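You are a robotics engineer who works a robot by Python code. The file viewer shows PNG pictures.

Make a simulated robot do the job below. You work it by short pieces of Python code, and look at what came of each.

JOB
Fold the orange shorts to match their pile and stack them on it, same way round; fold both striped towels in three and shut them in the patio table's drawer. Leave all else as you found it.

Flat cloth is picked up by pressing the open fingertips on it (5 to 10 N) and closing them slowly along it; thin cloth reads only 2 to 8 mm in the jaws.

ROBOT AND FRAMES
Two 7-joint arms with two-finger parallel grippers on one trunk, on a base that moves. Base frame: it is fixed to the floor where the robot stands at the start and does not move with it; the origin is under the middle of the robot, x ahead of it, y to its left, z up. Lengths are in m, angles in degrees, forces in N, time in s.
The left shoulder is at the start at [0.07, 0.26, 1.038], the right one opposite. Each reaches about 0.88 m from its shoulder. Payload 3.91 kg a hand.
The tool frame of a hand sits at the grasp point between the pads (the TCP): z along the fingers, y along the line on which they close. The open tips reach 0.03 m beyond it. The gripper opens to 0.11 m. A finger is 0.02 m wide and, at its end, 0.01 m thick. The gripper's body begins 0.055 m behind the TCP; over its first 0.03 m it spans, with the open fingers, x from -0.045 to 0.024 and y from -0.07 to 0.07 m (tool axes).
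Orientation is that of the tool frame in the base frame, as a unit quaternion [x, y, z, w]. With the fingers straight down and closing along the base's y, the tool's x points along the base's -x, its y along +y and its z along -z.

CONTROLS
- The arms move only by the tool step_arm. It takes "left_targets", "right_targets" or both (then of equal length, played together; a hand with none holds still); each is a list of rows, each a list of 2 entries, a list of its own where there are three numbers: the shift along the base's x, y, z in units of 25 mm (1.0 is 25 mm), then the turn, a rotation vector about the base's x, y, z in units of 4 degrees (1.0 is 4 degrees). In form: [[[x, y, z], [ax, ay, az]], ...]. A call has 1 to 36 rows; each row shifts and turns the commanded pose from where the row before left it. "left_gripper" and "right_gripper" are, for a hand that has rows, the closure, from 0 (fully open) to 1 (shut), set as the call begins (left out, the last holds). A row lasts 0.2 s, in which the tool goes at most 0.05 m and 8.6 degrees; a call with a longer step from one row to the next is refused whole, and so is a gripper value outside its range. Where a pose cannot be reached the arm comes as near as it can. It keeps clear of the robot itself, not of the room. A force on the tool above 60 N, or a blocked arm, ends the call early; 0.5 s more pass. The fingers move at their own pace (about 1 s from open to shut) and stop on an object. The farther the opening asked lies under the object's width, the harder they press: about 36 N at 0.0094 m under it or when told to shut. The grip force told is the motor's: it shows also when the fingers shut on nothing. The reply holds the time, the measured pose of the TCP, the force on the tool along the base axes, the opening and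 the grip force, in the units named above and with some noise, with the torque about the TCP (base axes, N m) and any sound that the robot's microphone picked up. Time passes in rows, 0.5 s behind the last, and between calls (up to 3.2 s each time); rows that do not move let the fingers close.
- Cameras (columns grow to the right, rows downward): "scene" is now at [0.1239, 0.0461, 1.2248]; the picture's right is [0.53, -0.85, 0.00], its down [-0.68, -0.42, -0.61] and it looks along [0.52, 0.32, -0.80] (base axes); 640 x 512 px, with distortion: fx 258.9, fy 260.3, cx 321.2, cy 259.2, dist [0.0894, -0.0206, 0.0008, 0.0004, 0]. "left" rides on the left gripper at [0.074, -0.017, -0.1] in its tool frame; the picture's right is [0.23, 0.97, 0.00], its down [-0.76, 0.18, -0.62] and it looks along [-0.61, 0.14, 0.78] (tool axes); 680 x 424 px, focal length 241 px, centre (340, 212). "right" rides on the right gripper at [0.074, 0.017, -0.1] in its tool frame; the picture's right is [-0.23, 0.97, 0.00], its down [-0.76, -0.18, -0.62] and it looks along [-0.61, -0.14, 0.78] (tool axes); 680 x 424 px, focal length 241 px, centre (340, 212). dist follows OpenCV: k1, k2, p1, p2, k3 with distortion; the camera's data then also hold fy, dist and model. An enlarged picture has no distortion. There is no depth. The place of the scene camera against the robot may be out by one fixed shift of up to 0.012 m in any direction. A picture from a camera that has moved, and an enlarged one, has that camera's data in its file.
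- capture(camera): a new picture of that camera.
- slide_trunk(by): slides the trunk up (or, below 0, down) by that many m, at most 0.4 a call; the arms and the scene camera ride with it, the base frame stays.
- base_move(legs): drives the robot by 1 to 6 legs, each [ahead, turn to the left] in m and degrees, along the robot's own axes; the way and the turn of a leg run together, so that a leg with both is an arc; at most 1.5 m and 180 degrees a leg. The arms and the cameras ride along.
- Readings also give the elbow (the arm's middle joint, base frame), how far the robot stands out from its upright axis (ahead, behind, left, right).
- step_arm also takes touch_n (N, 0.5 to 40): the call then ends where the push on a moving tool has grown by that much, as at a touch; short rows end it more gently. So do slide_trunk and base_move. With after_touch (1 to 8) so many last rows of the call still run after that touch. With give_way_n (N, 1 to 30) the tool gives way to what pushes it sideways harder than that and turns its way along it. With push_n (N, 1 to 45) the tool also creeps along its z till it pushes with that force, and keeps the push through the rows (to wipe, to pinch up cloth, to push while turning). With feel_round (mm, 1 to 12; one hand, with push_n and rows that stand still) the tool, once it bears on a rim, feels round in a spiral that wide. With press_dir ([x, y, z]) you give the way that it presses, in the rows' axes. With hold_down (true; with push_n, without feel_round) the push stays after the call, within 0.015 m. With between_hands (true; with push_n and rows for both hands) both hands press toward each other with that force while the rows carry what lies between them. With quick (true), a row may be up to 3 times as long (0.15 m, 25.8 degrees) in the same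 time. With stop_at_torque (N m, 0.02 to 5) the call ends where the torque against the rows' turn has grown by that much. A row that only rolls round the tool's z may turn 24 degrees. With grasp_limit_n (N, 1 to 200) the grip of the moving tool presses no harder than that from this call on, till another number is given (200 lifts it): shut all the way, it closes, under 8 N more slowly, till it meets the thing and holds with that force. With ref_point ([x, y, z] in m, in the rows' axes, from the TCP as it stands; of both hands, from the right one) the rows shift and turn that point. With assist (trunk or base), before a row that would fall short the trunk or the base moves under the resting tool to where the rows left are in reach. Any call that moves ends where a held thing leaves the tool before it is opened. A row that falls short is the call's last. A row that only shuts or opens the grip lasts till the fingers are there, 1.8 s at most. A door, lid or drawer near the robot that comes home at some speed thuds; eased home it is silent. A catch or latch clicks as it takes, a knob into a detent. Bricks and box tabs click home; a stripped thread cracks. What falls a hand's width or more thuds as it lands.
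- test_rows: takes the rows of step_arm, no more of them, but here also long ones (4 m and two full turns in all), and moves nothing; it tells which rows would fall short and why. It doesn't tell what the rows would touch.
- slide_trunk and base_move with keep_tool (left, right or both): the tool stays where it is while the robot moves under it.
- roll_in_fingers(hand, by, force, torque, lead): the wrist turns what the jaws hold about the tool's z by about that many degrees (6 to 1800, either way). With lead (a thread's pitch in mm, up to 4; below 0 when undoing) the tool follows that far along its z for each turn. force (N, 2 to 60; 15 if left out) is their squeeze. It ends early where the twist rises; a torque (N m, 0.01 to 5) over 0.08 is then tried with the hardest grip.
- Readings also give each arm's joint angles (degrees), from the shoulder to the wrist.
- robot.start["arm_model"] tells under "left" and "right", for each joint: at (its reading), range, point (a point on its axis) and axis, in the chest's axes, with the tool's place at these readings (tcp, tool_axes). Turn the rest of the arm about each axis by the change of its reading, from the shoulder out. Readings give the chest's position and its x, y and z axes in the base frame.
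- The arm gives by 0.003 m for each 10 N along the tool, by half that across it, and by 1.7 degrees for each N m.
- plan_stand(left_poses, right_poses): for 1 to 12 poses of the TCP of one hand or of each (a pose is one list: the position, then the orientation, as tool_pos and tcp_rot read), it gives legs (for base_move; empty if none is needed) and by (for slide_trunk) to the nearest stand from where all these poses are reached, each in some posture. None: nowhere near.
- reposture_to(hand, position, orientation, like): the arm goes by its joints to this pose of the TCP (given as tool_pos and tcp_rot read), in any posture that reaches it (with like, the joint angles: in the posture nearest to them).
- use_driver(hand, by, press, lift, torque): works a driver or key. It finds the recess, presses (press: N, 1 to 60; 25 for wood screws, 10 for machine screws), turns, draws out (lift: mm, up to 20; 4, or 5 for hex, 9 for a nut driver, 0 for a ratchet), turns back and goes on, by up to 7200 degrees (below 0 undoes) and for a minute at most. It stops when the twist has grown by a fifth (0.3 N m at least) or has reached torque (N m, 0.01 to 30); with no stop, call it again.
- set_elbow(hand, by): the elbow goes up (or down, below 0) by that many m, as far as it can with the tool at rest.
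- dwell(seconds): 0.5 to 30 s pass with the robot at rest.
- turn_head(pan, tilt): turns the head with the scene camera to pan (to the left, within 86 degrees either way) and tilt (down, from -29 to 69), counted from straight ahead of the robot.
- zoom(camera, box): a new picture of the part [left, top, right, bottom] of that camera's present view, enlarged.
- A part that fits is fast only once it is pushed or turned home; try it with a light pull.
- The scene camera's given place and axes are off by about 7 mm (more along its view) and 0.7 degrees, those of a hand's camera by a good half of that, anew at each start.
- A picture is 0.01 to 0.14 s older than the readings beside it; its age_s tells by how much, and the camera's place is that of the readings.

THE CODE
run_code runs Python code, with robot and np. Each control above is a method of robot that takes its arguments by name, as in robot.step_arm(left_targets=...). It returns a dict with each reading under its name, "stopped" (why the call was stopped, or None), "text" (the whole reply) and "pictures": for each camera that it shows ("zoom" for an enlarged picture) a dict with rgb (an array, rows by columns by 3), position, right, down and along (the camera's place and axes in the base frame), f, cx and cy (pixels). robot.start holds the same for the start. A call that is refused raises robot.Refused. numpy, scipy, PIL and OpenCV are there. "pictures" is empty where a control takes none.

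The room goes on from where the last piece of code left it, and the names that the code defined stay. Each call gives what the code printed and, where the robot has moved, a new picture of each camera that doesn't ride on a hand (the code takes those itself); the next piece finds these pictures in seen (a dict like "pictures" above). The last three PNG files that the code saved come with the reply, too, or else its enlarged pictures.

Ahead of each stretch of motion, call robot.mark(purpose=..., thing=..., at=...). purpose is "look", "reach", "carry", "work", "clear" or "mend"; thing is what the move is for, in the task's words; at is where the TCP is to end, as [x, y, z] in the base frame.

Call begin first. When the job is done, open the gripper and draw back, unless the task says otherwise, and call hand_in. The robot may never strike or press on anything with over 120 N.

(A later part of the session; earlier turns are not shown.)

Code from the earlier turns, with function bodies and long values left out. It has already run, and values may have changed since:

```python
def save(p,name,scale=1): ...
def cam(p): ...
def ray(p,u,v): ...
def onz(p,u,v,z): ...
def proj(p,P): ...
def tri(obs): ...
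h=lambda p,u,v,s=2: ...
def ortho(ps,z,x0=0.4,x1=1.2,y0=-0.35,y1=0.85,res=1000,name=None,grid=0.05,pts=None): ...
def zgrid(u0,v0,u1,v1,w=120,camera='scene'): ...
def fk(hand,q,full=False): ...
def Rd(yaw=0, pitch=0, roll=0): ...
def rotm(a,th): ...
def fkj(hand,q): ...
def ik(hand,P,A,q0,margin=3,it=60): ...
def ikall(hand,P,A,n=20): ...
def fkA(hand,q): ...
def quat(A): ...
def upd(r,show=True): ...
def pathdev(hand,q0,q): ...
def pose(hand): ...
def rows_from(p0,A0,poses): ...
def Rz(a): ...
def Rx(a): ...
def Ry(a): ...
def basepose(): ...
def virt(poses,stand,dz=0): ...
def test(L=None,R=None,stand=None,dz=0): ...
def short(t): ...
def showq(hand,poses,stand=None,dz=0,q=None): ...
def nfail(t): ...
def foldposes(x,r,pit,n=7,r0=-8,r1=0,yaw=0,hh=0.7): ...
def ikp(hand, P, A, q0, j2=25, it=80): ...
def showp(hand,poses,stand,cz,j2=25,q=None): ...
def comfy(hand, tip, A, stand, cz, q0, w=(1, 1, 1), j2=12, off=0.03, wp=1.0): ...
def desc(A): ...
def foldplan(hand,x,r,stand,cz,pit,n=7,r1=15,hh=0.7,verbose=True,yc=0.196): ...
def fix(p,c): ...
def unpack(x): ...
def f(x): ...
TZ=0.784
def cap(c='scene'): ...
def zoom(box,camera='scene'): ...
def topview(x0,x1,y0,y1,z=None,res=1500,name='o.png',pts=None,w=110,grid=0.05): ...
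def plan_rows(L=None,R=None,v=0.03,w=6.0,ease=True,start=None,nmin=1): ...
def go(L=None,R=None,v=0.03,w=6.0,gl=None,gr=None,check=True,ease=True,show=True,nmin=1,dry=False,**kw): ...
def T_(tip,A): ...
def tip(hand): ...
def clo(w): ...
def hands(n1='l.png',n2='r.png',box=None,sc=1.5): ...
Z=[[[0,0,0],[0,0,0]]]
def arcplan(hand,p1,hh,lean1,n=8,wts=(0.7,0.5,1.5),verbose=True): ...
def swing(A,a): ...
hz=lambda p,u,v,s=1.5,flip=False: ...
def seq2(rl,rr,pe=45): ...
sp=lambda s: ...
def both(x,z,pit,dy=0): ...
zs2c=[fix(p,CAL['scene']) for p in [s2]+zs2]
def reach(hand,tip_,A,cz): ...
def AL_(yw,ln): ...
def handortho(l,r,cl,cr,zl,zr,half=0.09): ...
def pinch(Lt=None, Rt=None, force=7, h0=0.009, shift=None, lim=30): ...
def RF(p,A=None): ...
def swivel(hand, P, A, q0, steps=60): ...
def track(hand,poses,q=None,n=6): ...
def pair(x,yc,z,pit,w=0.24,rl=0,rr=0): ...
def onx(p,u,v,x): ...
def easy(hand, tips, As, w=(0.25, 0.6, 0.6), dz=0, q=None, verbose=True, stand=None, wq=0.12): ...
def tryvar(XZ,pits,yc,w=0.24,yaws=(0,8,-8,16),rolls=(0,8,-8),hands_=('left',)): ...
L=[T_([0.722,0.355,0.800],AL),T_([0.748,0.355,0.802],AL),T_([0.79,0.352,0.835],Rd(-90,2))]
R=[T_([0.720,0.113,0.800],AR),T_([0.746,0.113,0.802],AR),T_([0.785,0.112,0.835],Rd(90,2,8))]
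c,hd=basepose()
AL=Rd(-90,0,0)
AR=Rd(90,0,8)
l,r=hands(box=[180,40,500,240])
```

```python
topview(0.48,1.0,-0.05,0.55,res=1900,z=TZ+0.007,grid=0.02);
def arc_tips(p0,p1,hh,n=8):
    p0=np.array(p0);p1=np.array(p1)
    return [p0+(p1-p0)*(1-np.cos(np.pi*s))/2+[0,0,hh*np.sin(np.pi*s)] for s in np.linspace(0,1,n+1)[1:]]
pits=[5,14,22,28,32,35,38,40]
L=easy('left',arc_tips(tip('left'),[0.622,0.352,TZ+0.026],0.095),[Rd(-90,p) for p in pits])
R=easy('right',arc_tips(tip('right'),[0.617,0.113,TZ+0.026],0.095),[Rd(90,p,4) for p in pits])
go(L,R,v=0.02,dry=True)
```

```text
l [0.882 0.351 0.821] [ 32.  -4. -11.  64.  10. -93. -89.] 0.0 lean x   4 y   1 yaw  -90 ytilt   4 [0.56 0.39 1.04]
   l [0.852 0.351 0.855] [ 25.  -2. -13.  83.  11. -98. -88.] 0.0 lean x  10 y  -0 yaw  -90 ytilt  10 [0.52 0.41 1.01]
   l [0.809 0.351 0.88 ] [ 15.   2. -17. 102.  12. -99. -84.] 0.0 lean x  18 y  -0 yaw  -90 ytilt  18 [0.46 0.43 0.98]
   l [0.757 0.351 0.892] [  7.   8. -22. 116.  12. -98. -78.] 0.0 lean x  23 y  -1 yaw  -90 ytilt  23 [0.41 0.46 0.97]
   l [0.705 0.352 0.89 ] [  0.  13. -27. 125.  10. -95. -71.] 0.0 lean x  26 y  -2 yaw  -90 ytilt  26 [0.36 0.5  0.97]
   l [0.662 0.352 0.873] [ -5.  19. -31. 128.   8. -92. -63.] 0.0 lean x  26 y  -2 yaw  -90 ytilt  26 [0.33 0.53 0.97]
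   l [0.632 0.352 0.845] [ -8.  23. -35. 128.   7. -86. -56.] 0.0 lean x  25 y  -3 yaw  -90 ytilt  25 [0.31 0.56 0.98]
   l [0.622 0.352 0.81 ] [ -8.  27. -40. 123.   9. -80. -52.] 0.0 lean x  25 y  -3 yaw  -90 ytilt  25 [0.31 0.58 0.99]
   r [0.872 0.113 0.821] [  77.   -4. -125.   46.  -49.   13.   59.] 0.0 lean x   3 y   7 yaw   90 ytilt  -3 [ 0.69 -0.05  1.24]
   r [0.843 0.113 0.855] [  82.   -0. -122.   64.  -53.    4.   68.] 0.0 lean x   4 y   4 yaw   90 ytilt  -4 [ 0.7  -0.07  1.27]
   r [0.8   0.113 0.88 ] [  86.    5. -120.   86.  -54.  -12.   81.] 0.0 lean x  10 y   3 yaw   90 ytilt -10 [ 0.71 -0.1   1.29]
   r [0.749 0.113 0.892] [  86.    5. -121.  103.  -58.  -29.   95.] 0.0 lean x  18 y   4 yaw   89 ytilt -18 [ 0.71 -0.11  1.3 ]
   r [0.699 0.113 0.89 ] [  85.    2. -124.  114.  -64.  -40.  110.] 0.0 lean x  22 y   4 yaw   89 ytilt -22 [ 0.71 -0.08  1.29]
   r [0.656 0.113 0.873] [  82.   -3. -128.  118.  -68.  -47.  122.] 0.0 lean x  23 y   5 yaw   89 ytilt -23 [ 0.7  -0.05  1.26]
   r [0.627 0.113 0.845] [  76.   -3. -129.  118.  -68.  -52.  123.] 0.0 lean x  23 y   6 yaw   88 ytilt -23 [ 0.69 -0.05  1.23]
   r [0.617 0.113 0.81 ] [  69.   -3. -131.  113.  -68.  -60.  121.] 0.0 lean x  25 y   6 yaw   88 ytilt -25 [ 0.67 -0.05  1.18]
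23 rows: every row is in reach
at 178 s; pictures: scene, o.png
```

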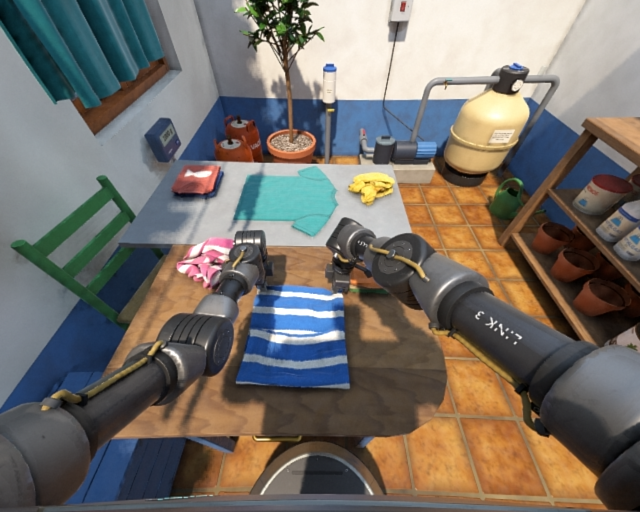

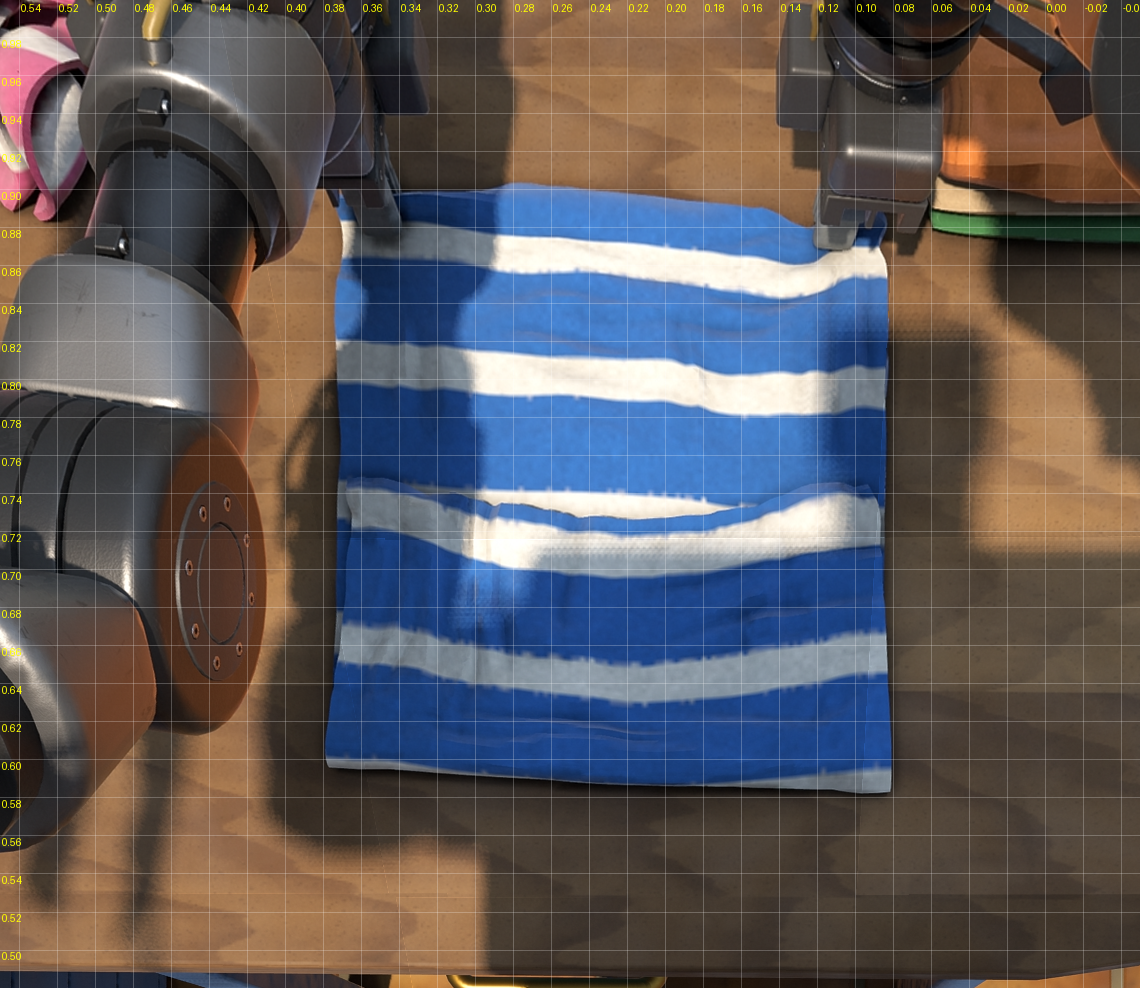

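```python
L=easy('left',arc_tips(tip('left'),[0.630,0.353,TZ+0.024],0.095),[Rd(-90,p) for p in pits],w=(0.6,0.6,0.6),verbose=False)
R=easy('right',arc_tips(tip('right'),[0.627,0.113,TZ+0.024],0.095),[Rd(90,p,4) for p in pits],w=(0.6,0.6,0.6),verbose=False)
print(desc(L[-1][1]),desc(R[-1][1]))
robot.mark(purpose='work',thing='blue striped towel',at=L[-1][0].tolist())
go(L,R,v=0.02)
l,r=hands()
topview(0.48,0.9,0.0,0.5,res=2200,z=TZ+0.012,grid=0.02);
```

```text
lean x  39 y  -4 yaw  -89 ytilt  39 lean x  35 y  11 yaw   87 ytilt -35
t=183.7 stop=None
 L [0.6117, 0.3551, 0.8272] F=[-1.6, 0.0, 1.3] op=0.0041 gf=30.8 q=[-1, 33, -68, 119, 56, -59, -73]
 R [0.61, 0.1074, 0.8284] F=[-0.1, 0.5, 0.4] op=0.0025 gf=36.2 q=[64, 0, -133, 112, -65, -75, 115]
  left joints allow a turn about the tool's z of: [110.0, -270.0] | right joints allow a turn about the tool's z of: [270.0, -310.0] | stops so far: 3
at 184 s; pictures: scene, l.png, r.png, o.png
```

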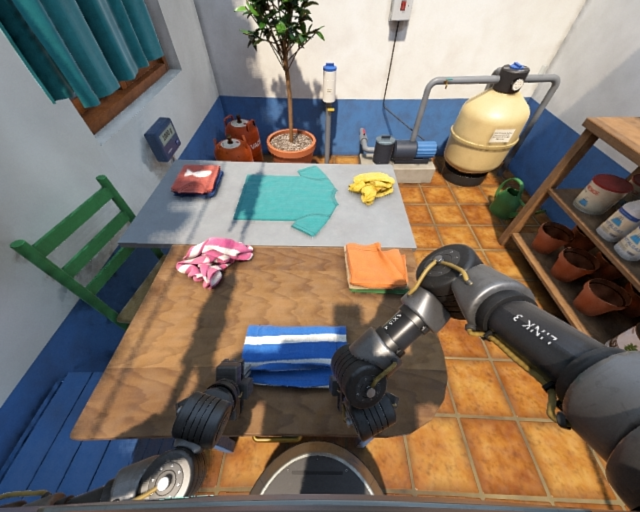

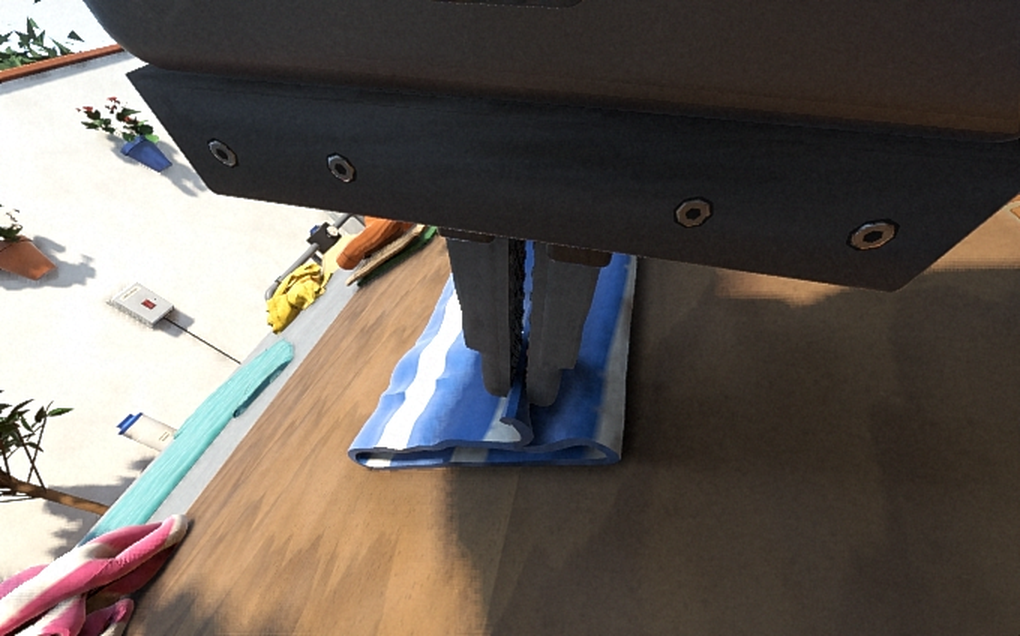

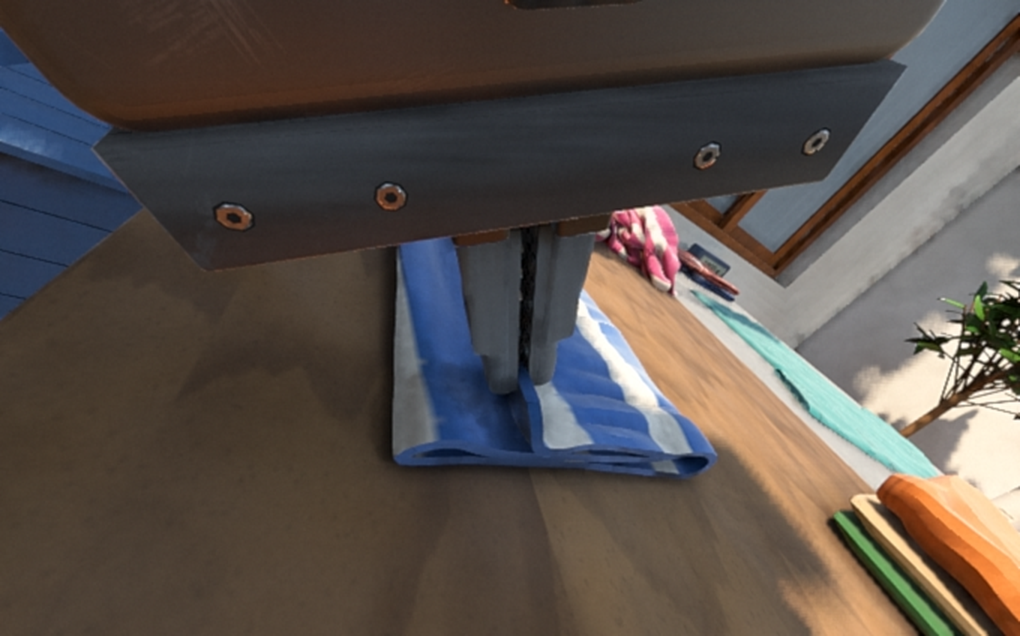

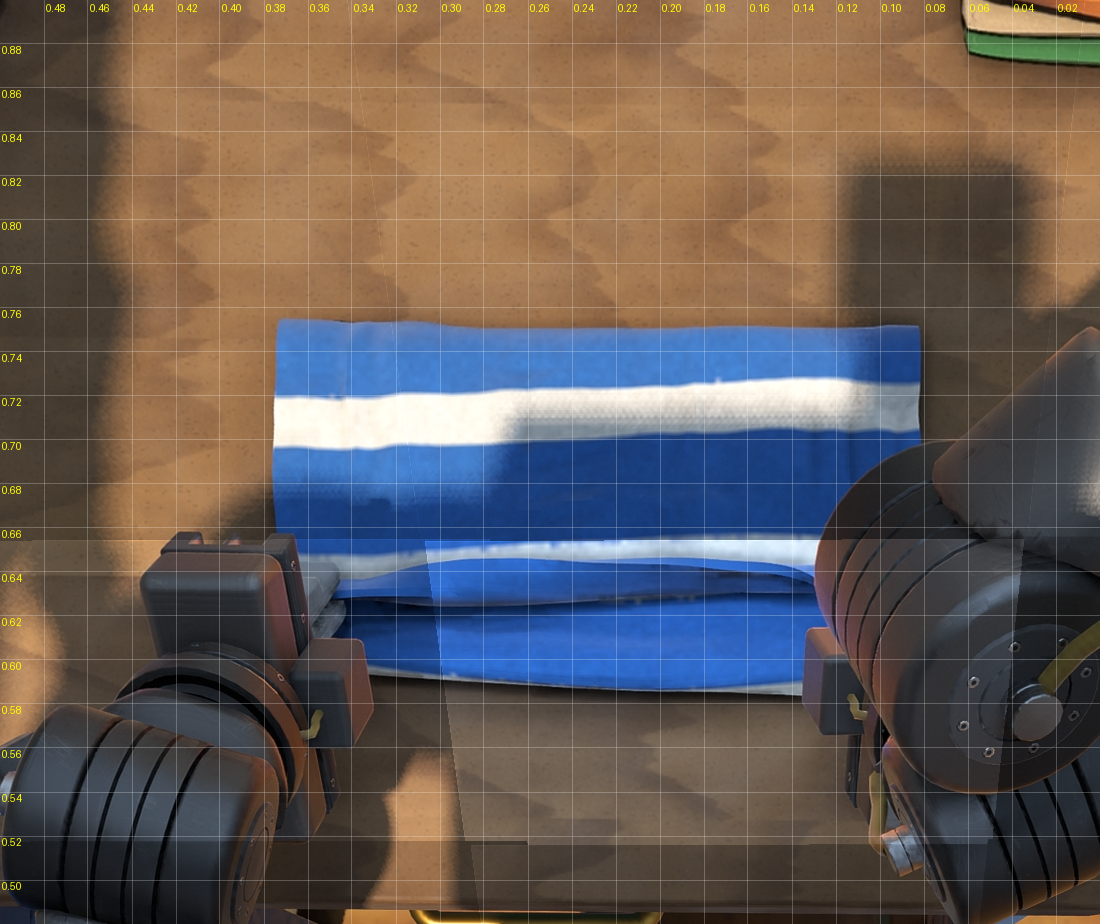

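```python
tl=[[0.622,0.353,TZ+0.023],[0.606,0.353,TZ+0.021],[0.582,0.353,TZ+0.020],[0.565,0.353,TZ+0.026],[0.565,0.36,TZ+0.06]]
tr=[[a-0.003,0.113,c_] for a,b,c_ in tl]
pp=[33,25,17,15,15]
L=easy('left',tl,[Rd(-90,p) for p in pp],w=(0.8,0.6,0.6));R=easy('right',tr,[Rd(90,p,6) for p in pp],w=(0.8,0.6,0.6))
t=go(L,R,v=0.009,dry=True)
if 'every row' in t:
    robot.mark(purpose='clear',thing='blue striped towel',at=L[-1][0].tolist())
    go(L,R,v=0.009,gl=clo(0.022),gr=clo(0.022),ease=False)
    l,r=hands()
    topview(0.48,0.9,0.0,0.5,res=2200,z=TZ+0.012,grid=0.02);
```

```text
l [0.622 0.353 0.807] [  0.  31. -68. 121.  60. -68. -78.] 0.0 lean x  33 y  -3 yaw  -90 ytilt  33 [0.35 0.6  1.  ]
   l [0.606 0.353 0.805] [  2.  31. -68. 123.  60. -79. -78.] 0.0 lean x  25 y  -2 yaw  -90 ytilt  25 [0.36 0.6  1.  ]
   l [0.582 0.353 0.804] [  4.  31. -69. 124.  59. -89. -76.] 0.0 lean x  17 y  -1 yaw  -90 ytilt  17 [0.37 0.6  1.  ]
   l [0.565 0.353 0.81 ] [  5.  33. -72. 127.  57. -91. -72.] 0.0 lean x  15 y  -2 yaw  -90 ytilt  15 [0.37 0.61 1.01]
   l [0.565 0.36  0.844] [  9.  37. -73. 133.  51. -98. -64.] 0.0 lean x  13 y  -2 yaw  -90 ytilt  13 [0.4  0.63 1.02]
   r [0.619 0.113 0.807] [  64.    0. -130.  113.  -68.  -72.  118.] 0.0 lean x  31 y  10 yaw   87 ytilt -31 [ 0.66 -0.07  1.16]
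   r [0.603 0.113 0.805] [  67.   -2. -131.  114.  -68.  -62.  120.] 0.0 lean x  25 y   8 yaw   87 ytilt -24 [ 0.67 -0.06  1.17]
   r [0.579 0.113 0.804] [  68.   -2. -128.  115.  -68.  -54.  119.] 0.0 lean x  17 y   6 yaw   88 ytilt -17 [ 0.67 -0.06  1.18]
   r [0.562 0.113 0.81 ] [  68.   -3. -129.  117.  -68.  -52.  122.] 0.0 lean x  15 y   6 yaw   89 ytilt -15 [ 0.68 -0.05  1.18]
   r [0.562 0.113 0.844] [  74.   -3. -129.  124.  -68.  -50.  127.] 0.0 lean x  14 y   8 yaw   89 ytilt -14 [ 0.69 -0.05  1.21]
13 rows: every row is in reach
t=186.4 stop=None
 L [0.5583, 0.3614, 0.8732] F=[-0.3, 0.2, 0.5] op=0.0221 gf=0.1 q=[8, 36, -71, 133, 49, -98, -64]
 R [0.5556, 0.1087, 0.8732] F=[0.0, 0.2, -0.2] op=0.0214 gf=0.0 q=[72, -2, -126, 124, -72, -51, 126]
  left joints allow a turn about the tool's z of: [100.0, -230.0] | right joints allow a turn about the tool's z of: [50.0, -300.0] | stops so far: 3
at 186 s; pictures: scene, l.png, r.png, o.png
```

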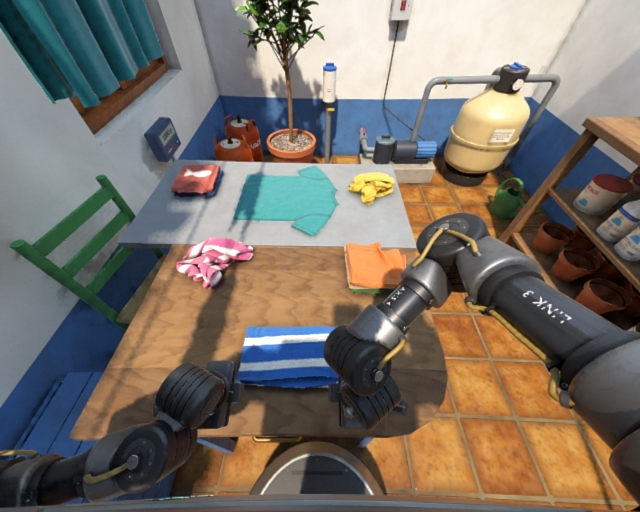

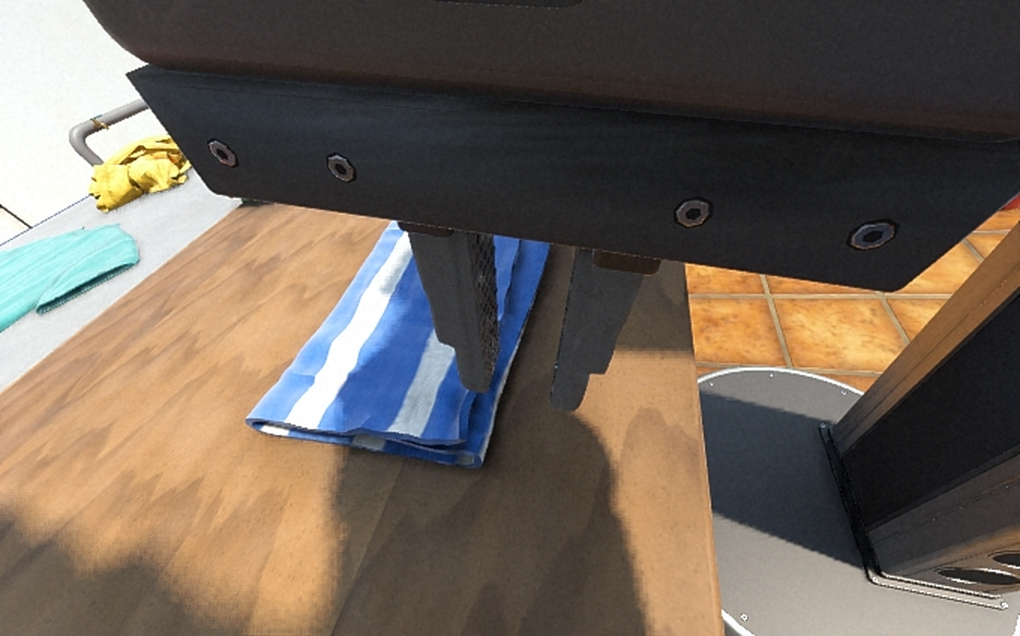

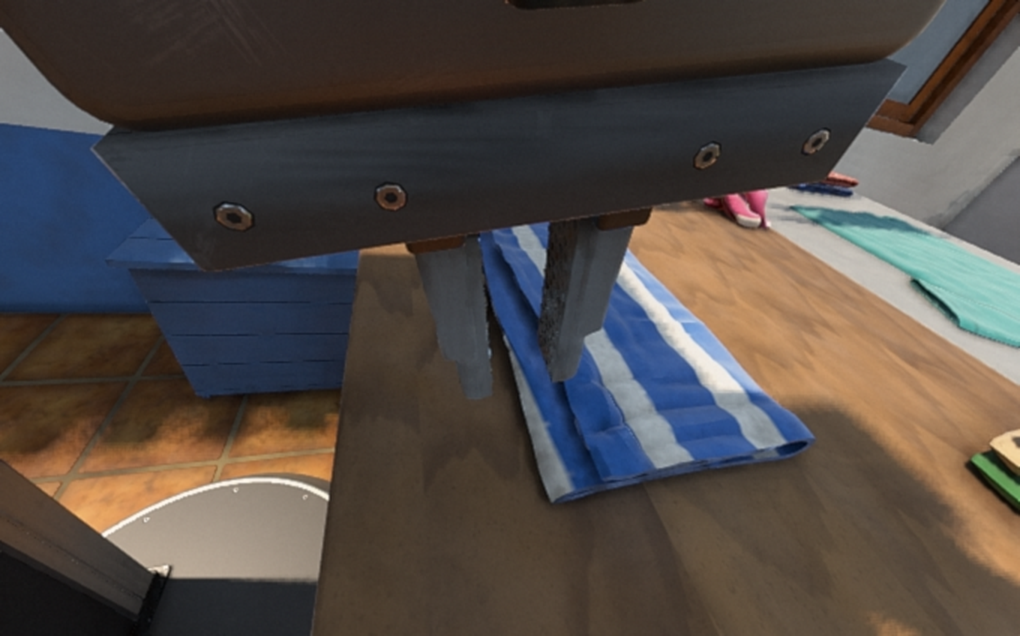

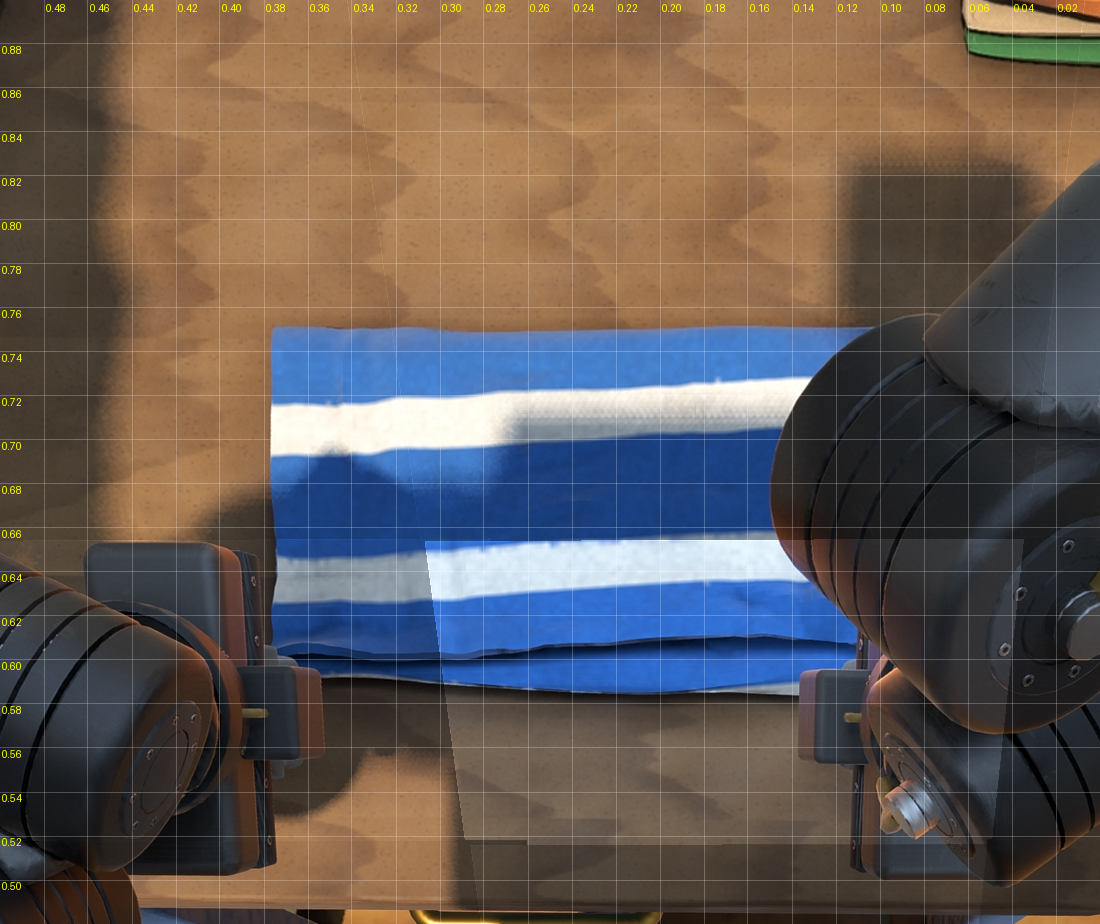

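```python
zk3=zoom([168,228,262,298]);save(zk3,'z1.png',2)
ortho(zs2c,0.80,0.86,1.14,0.39,0.71,3700,'o.png',grid=0.02);
ortho([zk3],0.80,0.86,1.14,0.39,0.71,3700,'o2.png',grid=0.02);
```

```text
at 186 s; pictures: z1.png, o.png, o2.png
```

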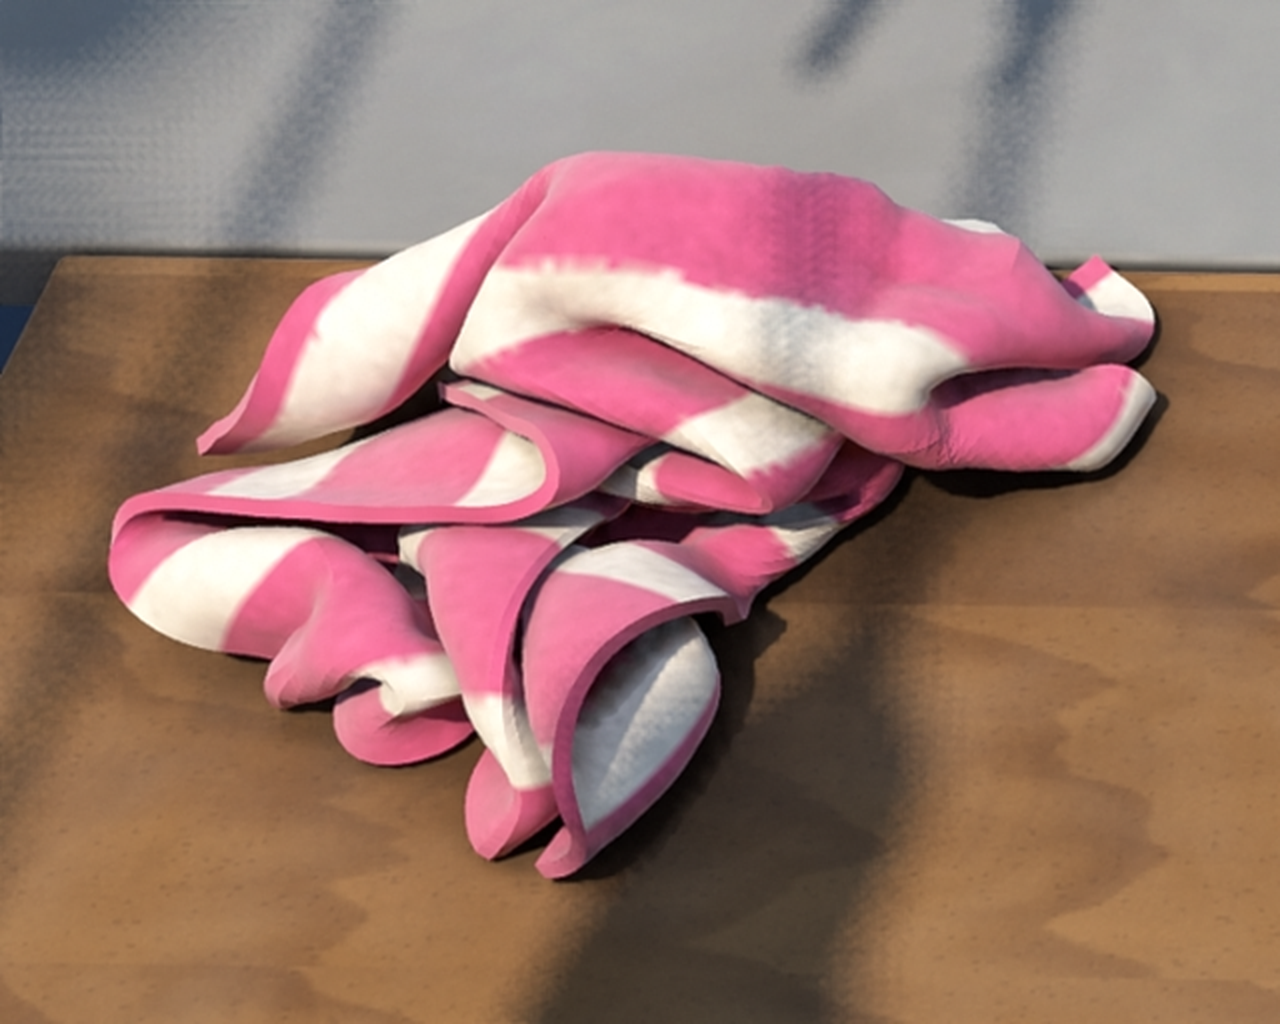

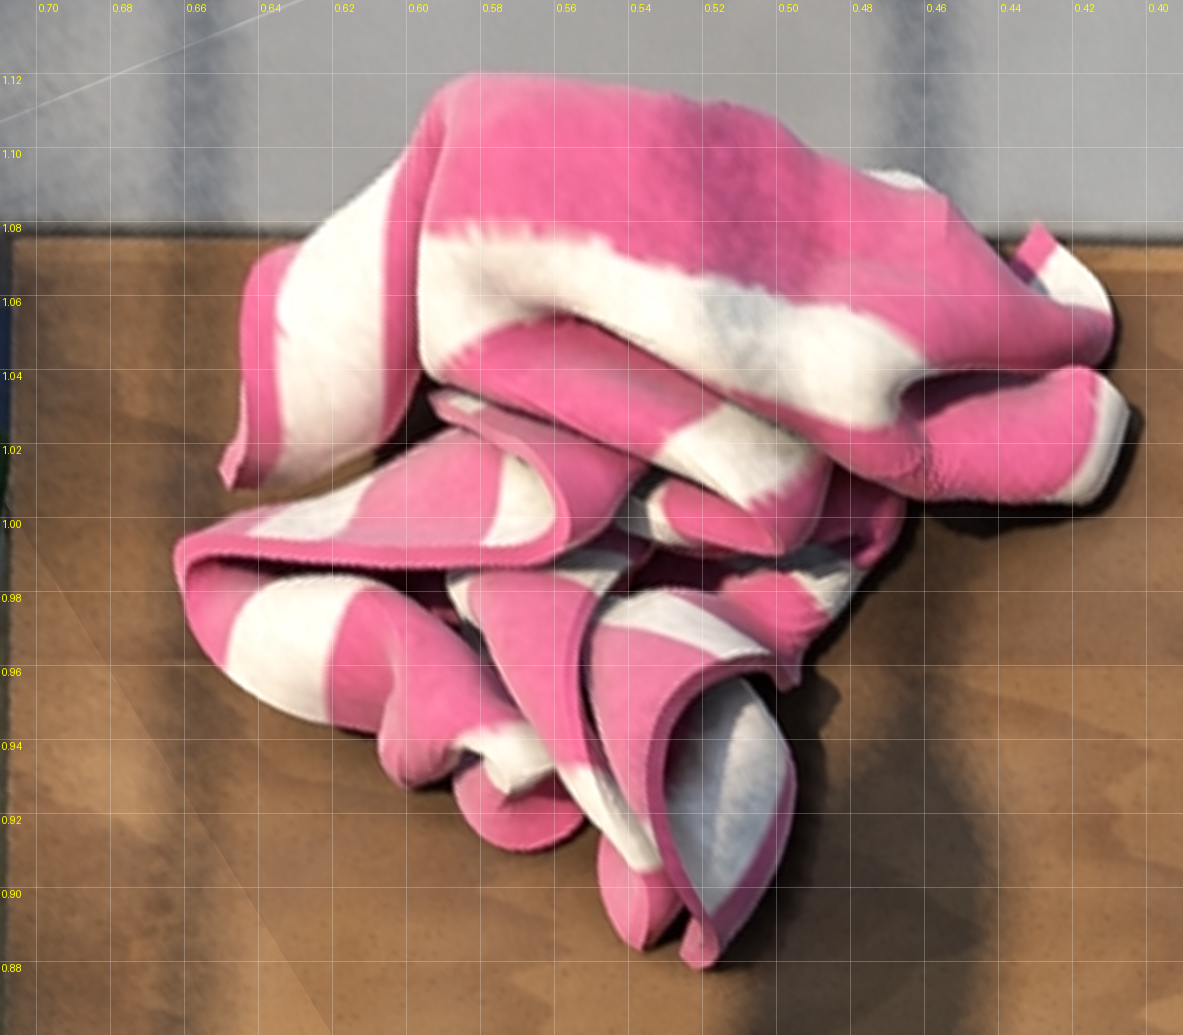

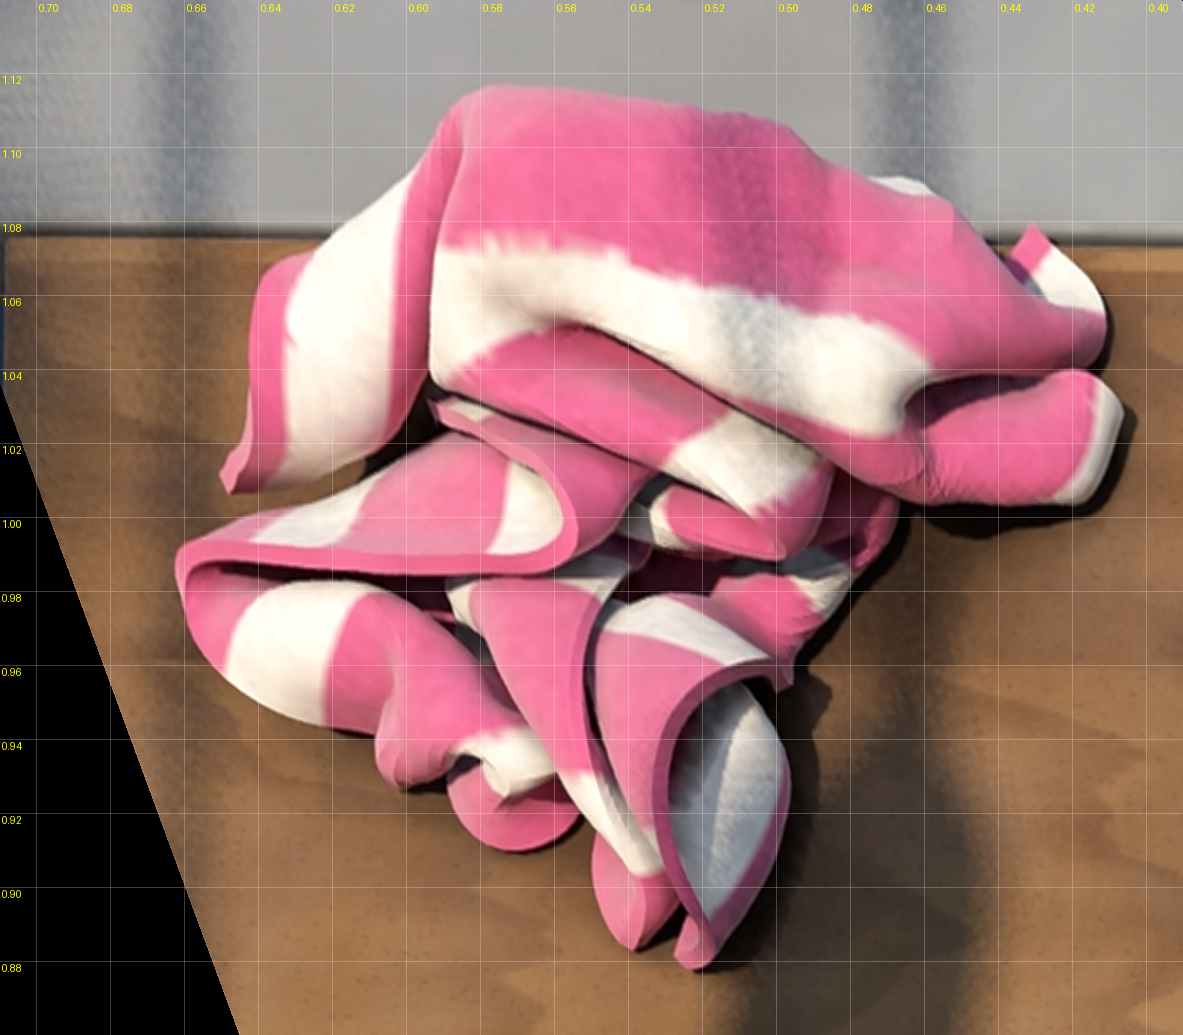

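```python
AR=Rd(90,0,5)
Lp=[T_([0.68,0.43,TZ+0.09],Rd(-45,15,0)),T_([0.845,0.50,TZ+0.075],Rd(10,10,0))]
Rp=[T_([0.63,0.112,TZ+0.055],Rd(90,5,5)),T_([0.672,0.11,TZ+0.018],AR)]
print(short(test(Lp+[Lp[-1]]*2,Rp+[T_([0.672,0.11,TZ+0.003],AR),T_([0.70,-0.145,TZ+0.003],Rd(90,0,0))])))
robot.mark(purpose='reach',thing='blue striped towel',at=Rp[-1][0].tolist())
go(Lp,Rp,gl=clo(0.04),gr=clo(0.09),w=7)
l,r=hands()
zl=zoom([200,60,500,247],'left');hands(box=[200,60,500,247],n1='l2.png',n2=None,sc=1.8);
```

```text
left : row 2, 3, 4 (row 2: the arm would meet the robot's body; short by 0.12 m and 37.0 degrees; another posture of the arm reaches the last pose)
Traceback (most recent call last):
  File "code90", line 7, in <module>
    go(Lp,Rp,gl=clo(0.04),gr=clo(0.09),w=7)
    ~~^^^^^^^^^^^^^^^^^^^^^^^^^^^^^^^^^^^^^
  File "code29", line 23, in go
    if 'every row' not in t: raise RuntimeError(f'{N} rows '+short(t))
                             ^^^^^^^^^^^^^^^^^^^^^^^^^^^^^^^^^^^^^^^^^
RuntimeError: 18 rows left : row 11, 12, 13, 14, 15, 16, 17, 18 (row 11: the arm would meet the robot's body; short by 0.011 m and 3.0 degrees; another posture of the arm reaches the last pose)
at 186 s; pictures: scene
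```

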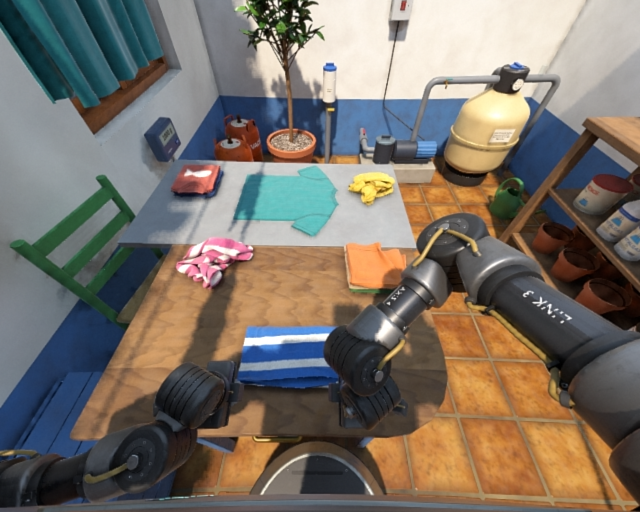

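```python
Lp=[T_([0.70,0.43,TZ+0.08],Rd(-45,28,0)),T_([0.855,0.50,TZ+0.07],Rd(5,25,3))]
t=test(Lp+[Lp[-1]]*2,Rp+[T_([0.672,0.11,TZ+0.003],AR),T_([0.70,-0.145,TZ+0.003],Rd(90,0,0))]);print(short(t))
robot.mark(purpose='reach',thing='blue striped towel',at=Rp[-1][0].tolist())
go(Lp,Rp,gl=clo(0.06),gr=clo(0.09),w=7)
l,r=hands()
zl=hands(box=[200,60,500,247],n1='l2.png',n2=None,sc=1.8)[0];
```

```text
every row is in reach
t=190.3 stop=None
 L [0.8426, 0.4986, 0.8807] F=[-1.4, 0.5, 1.1] op=0.0601 gf=0.2 q=[23, -8, 12, 88, 62, -78, -69]
 R [0.671, 0.1071, 0.8315] F=[-0.3, 0.1, -0.3] op=0.0902 gf=0.2 q=[73, 8, -118, 95, -55, -19, 84]
  left joints allow a turn about the tool's z of: [290.0, -20.0] | right joints allow a turn about the tool's z of: [100.0, -270.0] | stops so far: 3
at 190 s; pictures: scene, l.png, r.png, l2.png
```

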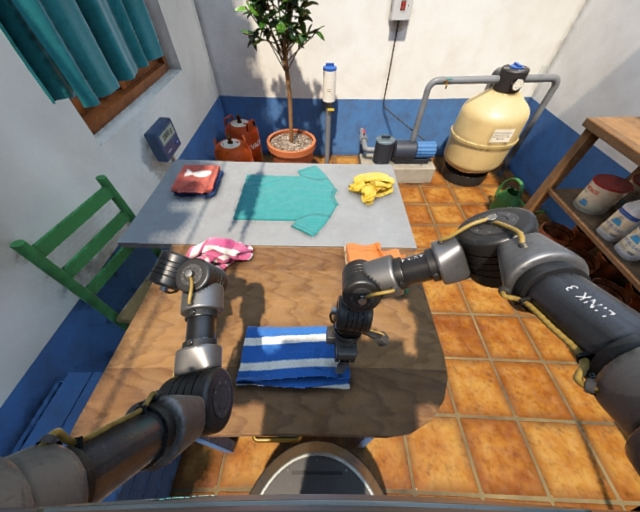

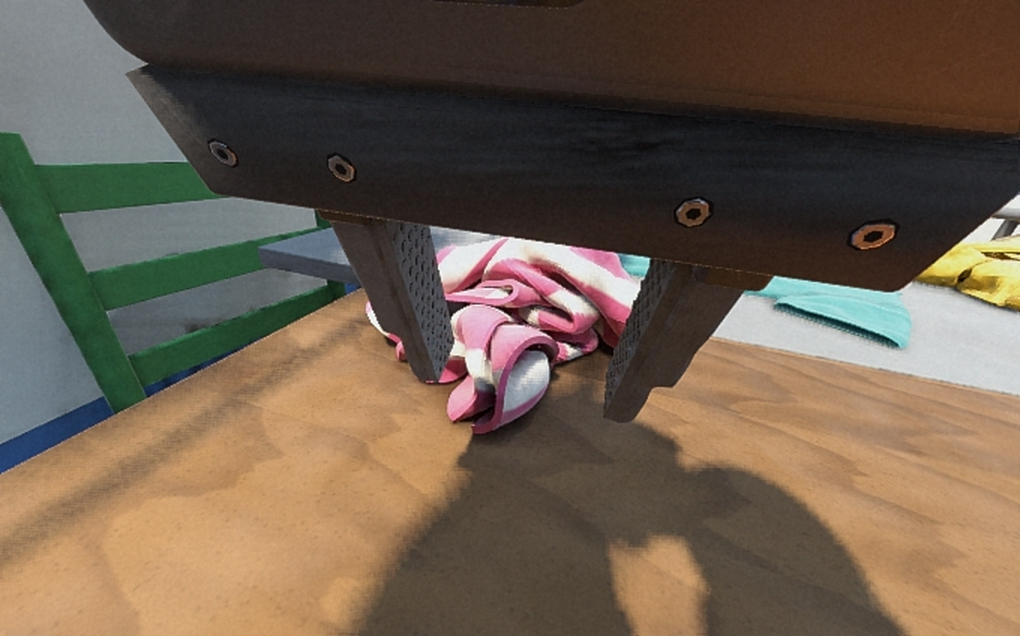

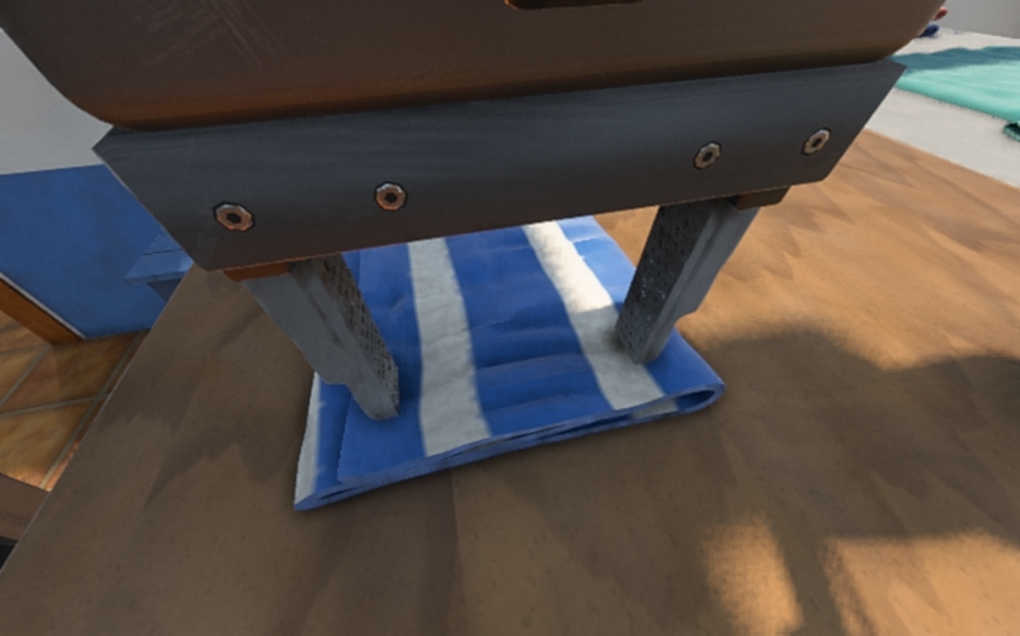

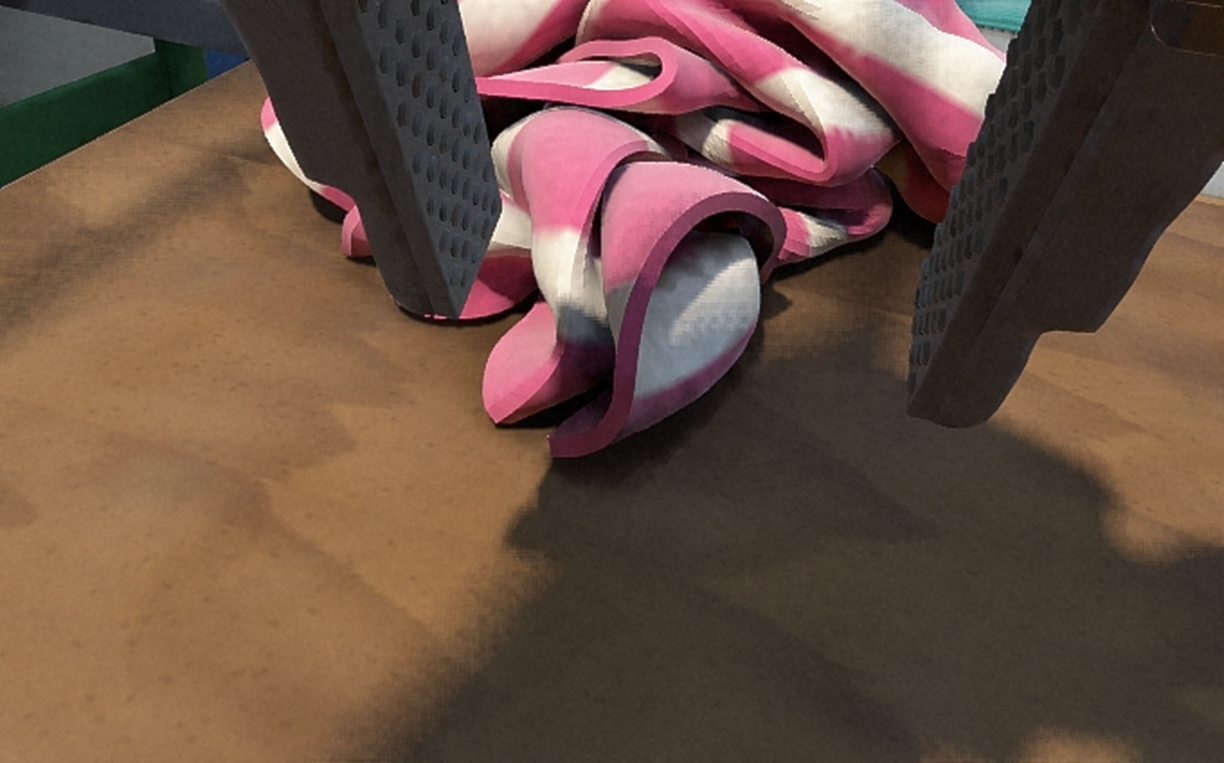

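```python
robot.mark(purpose='carry',thing='blue striped towel',at=[0.70,-0.145,TZ+0.033])
go(R=[T_([0.672,0.11,TZ+0.008],AR)],v=0.01,touch_n=4,show=False)
upd(robot.step_arm(right_targets=Z*3,push_n=4,press_dir=[0,0,-1]))
zt=tip('right')[2]
go(R=[T_([0.703,-0.143,zt],Rd(90,0,2))],v=0.02,push_n=4,press_dir=[0,0,-1])
l,r=hands(n1=None)
```

```text
t=191.9 stop=None
 L [0.8423, 0.4986, 0.8809] F=[-1.3, 0.2, 0.8] op=0.0601 gf=0.2 q=[23, -8, 12, 89, 62, -78, -69]
 R [0.6724, 0.1072, 0.8221] F=[-0.3, -0.2, 2.7] op=0.0902 gf=0.0 q=[72, 8, -119, 93, -54, -19, 82]
  right joints allow a turn about the tool's z of: [100.0, -270.0] | stops so far: 3
t=195.7 stop=None
 L [0.8422, 0.4983, 0.8806] F=[-1.4, 0.4, 0.8] op=0.0601 gf=0.1 q=[23, -8, 12, 89, 62, -78, -69]
 R [0.7025, -0.1437, 0.8212] F=[-0.4, 1.8, 3.8] op=0.09 gf=0.0 q=[75, 40, -122, 96, -47, -14, 53]
  right joints allow a turn about the tool's z of: [130.0, -230.0] | stops so far: 3
at 196 s; pictures: scene, r.png
```

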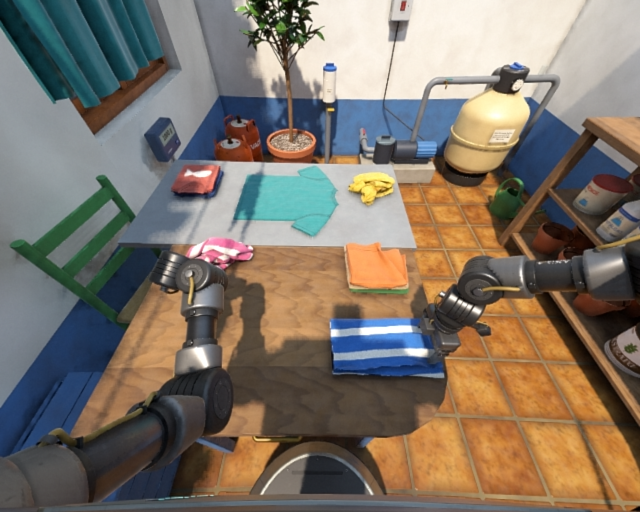

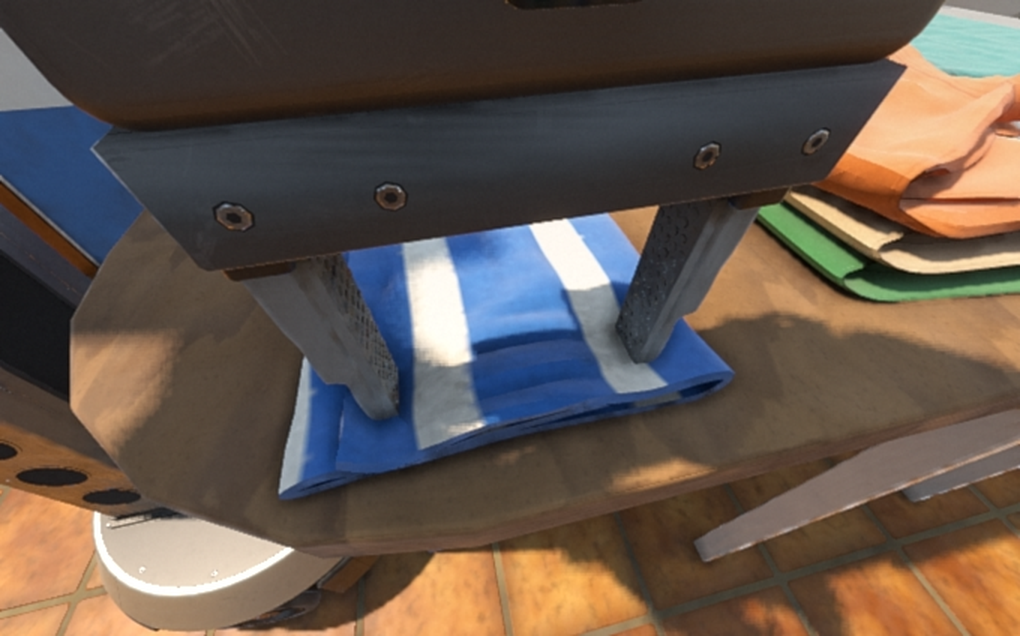

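```python
for nm,a,b in(('K3',(552,455),(550,878)),('K3top',(549,437),(536,867)),('K4',(497,423),(492,858)),('K4top',(497,350),(484,765)),('bend',(620,435),(582,862)),('stripe',(628,290),(553,745)),('archtop',(715,205),(660,612)),('archend',(778,235),(735,608)),('K4stripe',(580,335),(535,788))):
    print(nm,tri([hz(zl,*a,1.8,True),hz(zk3,*b,2)]))
ortho([zl],0.795,0.85,0.97,0.46,0.58,7000,'o.png',grid=0.01);
```

```text
K3 (array([0.883 , 0.5266, 0.7916]), [0.0007, 0.0007])
K3top (array([0.8818, 0.5273, 0.7976]), [0.0012, 0.0012])
K4 (array([0.8902, 0.5427, 0.7887]), [0.0013, 0.0013])
K4top (array([0.9267, 0.5593, 0.7758]), [0.001, 0.001])
bend (array([0.8748, 0.5108, 0.8102]), [0.0012, 0.0012])
stripe (array([0.897 , 0.5181, 0.826 ]), [0.0015, 0.0015])
archtop (array([0.9409, 0.5083, 0.8219]), [0.0014, 0.0014])
archend (array([0.9487, 0.4939, 0.8132]), [0.0008, 0.0008])
K4stripe (array([0.8931, 0.5255, 0.8147]), [0.0006, 0.0006])
at 196 s; pictures: o.png
```

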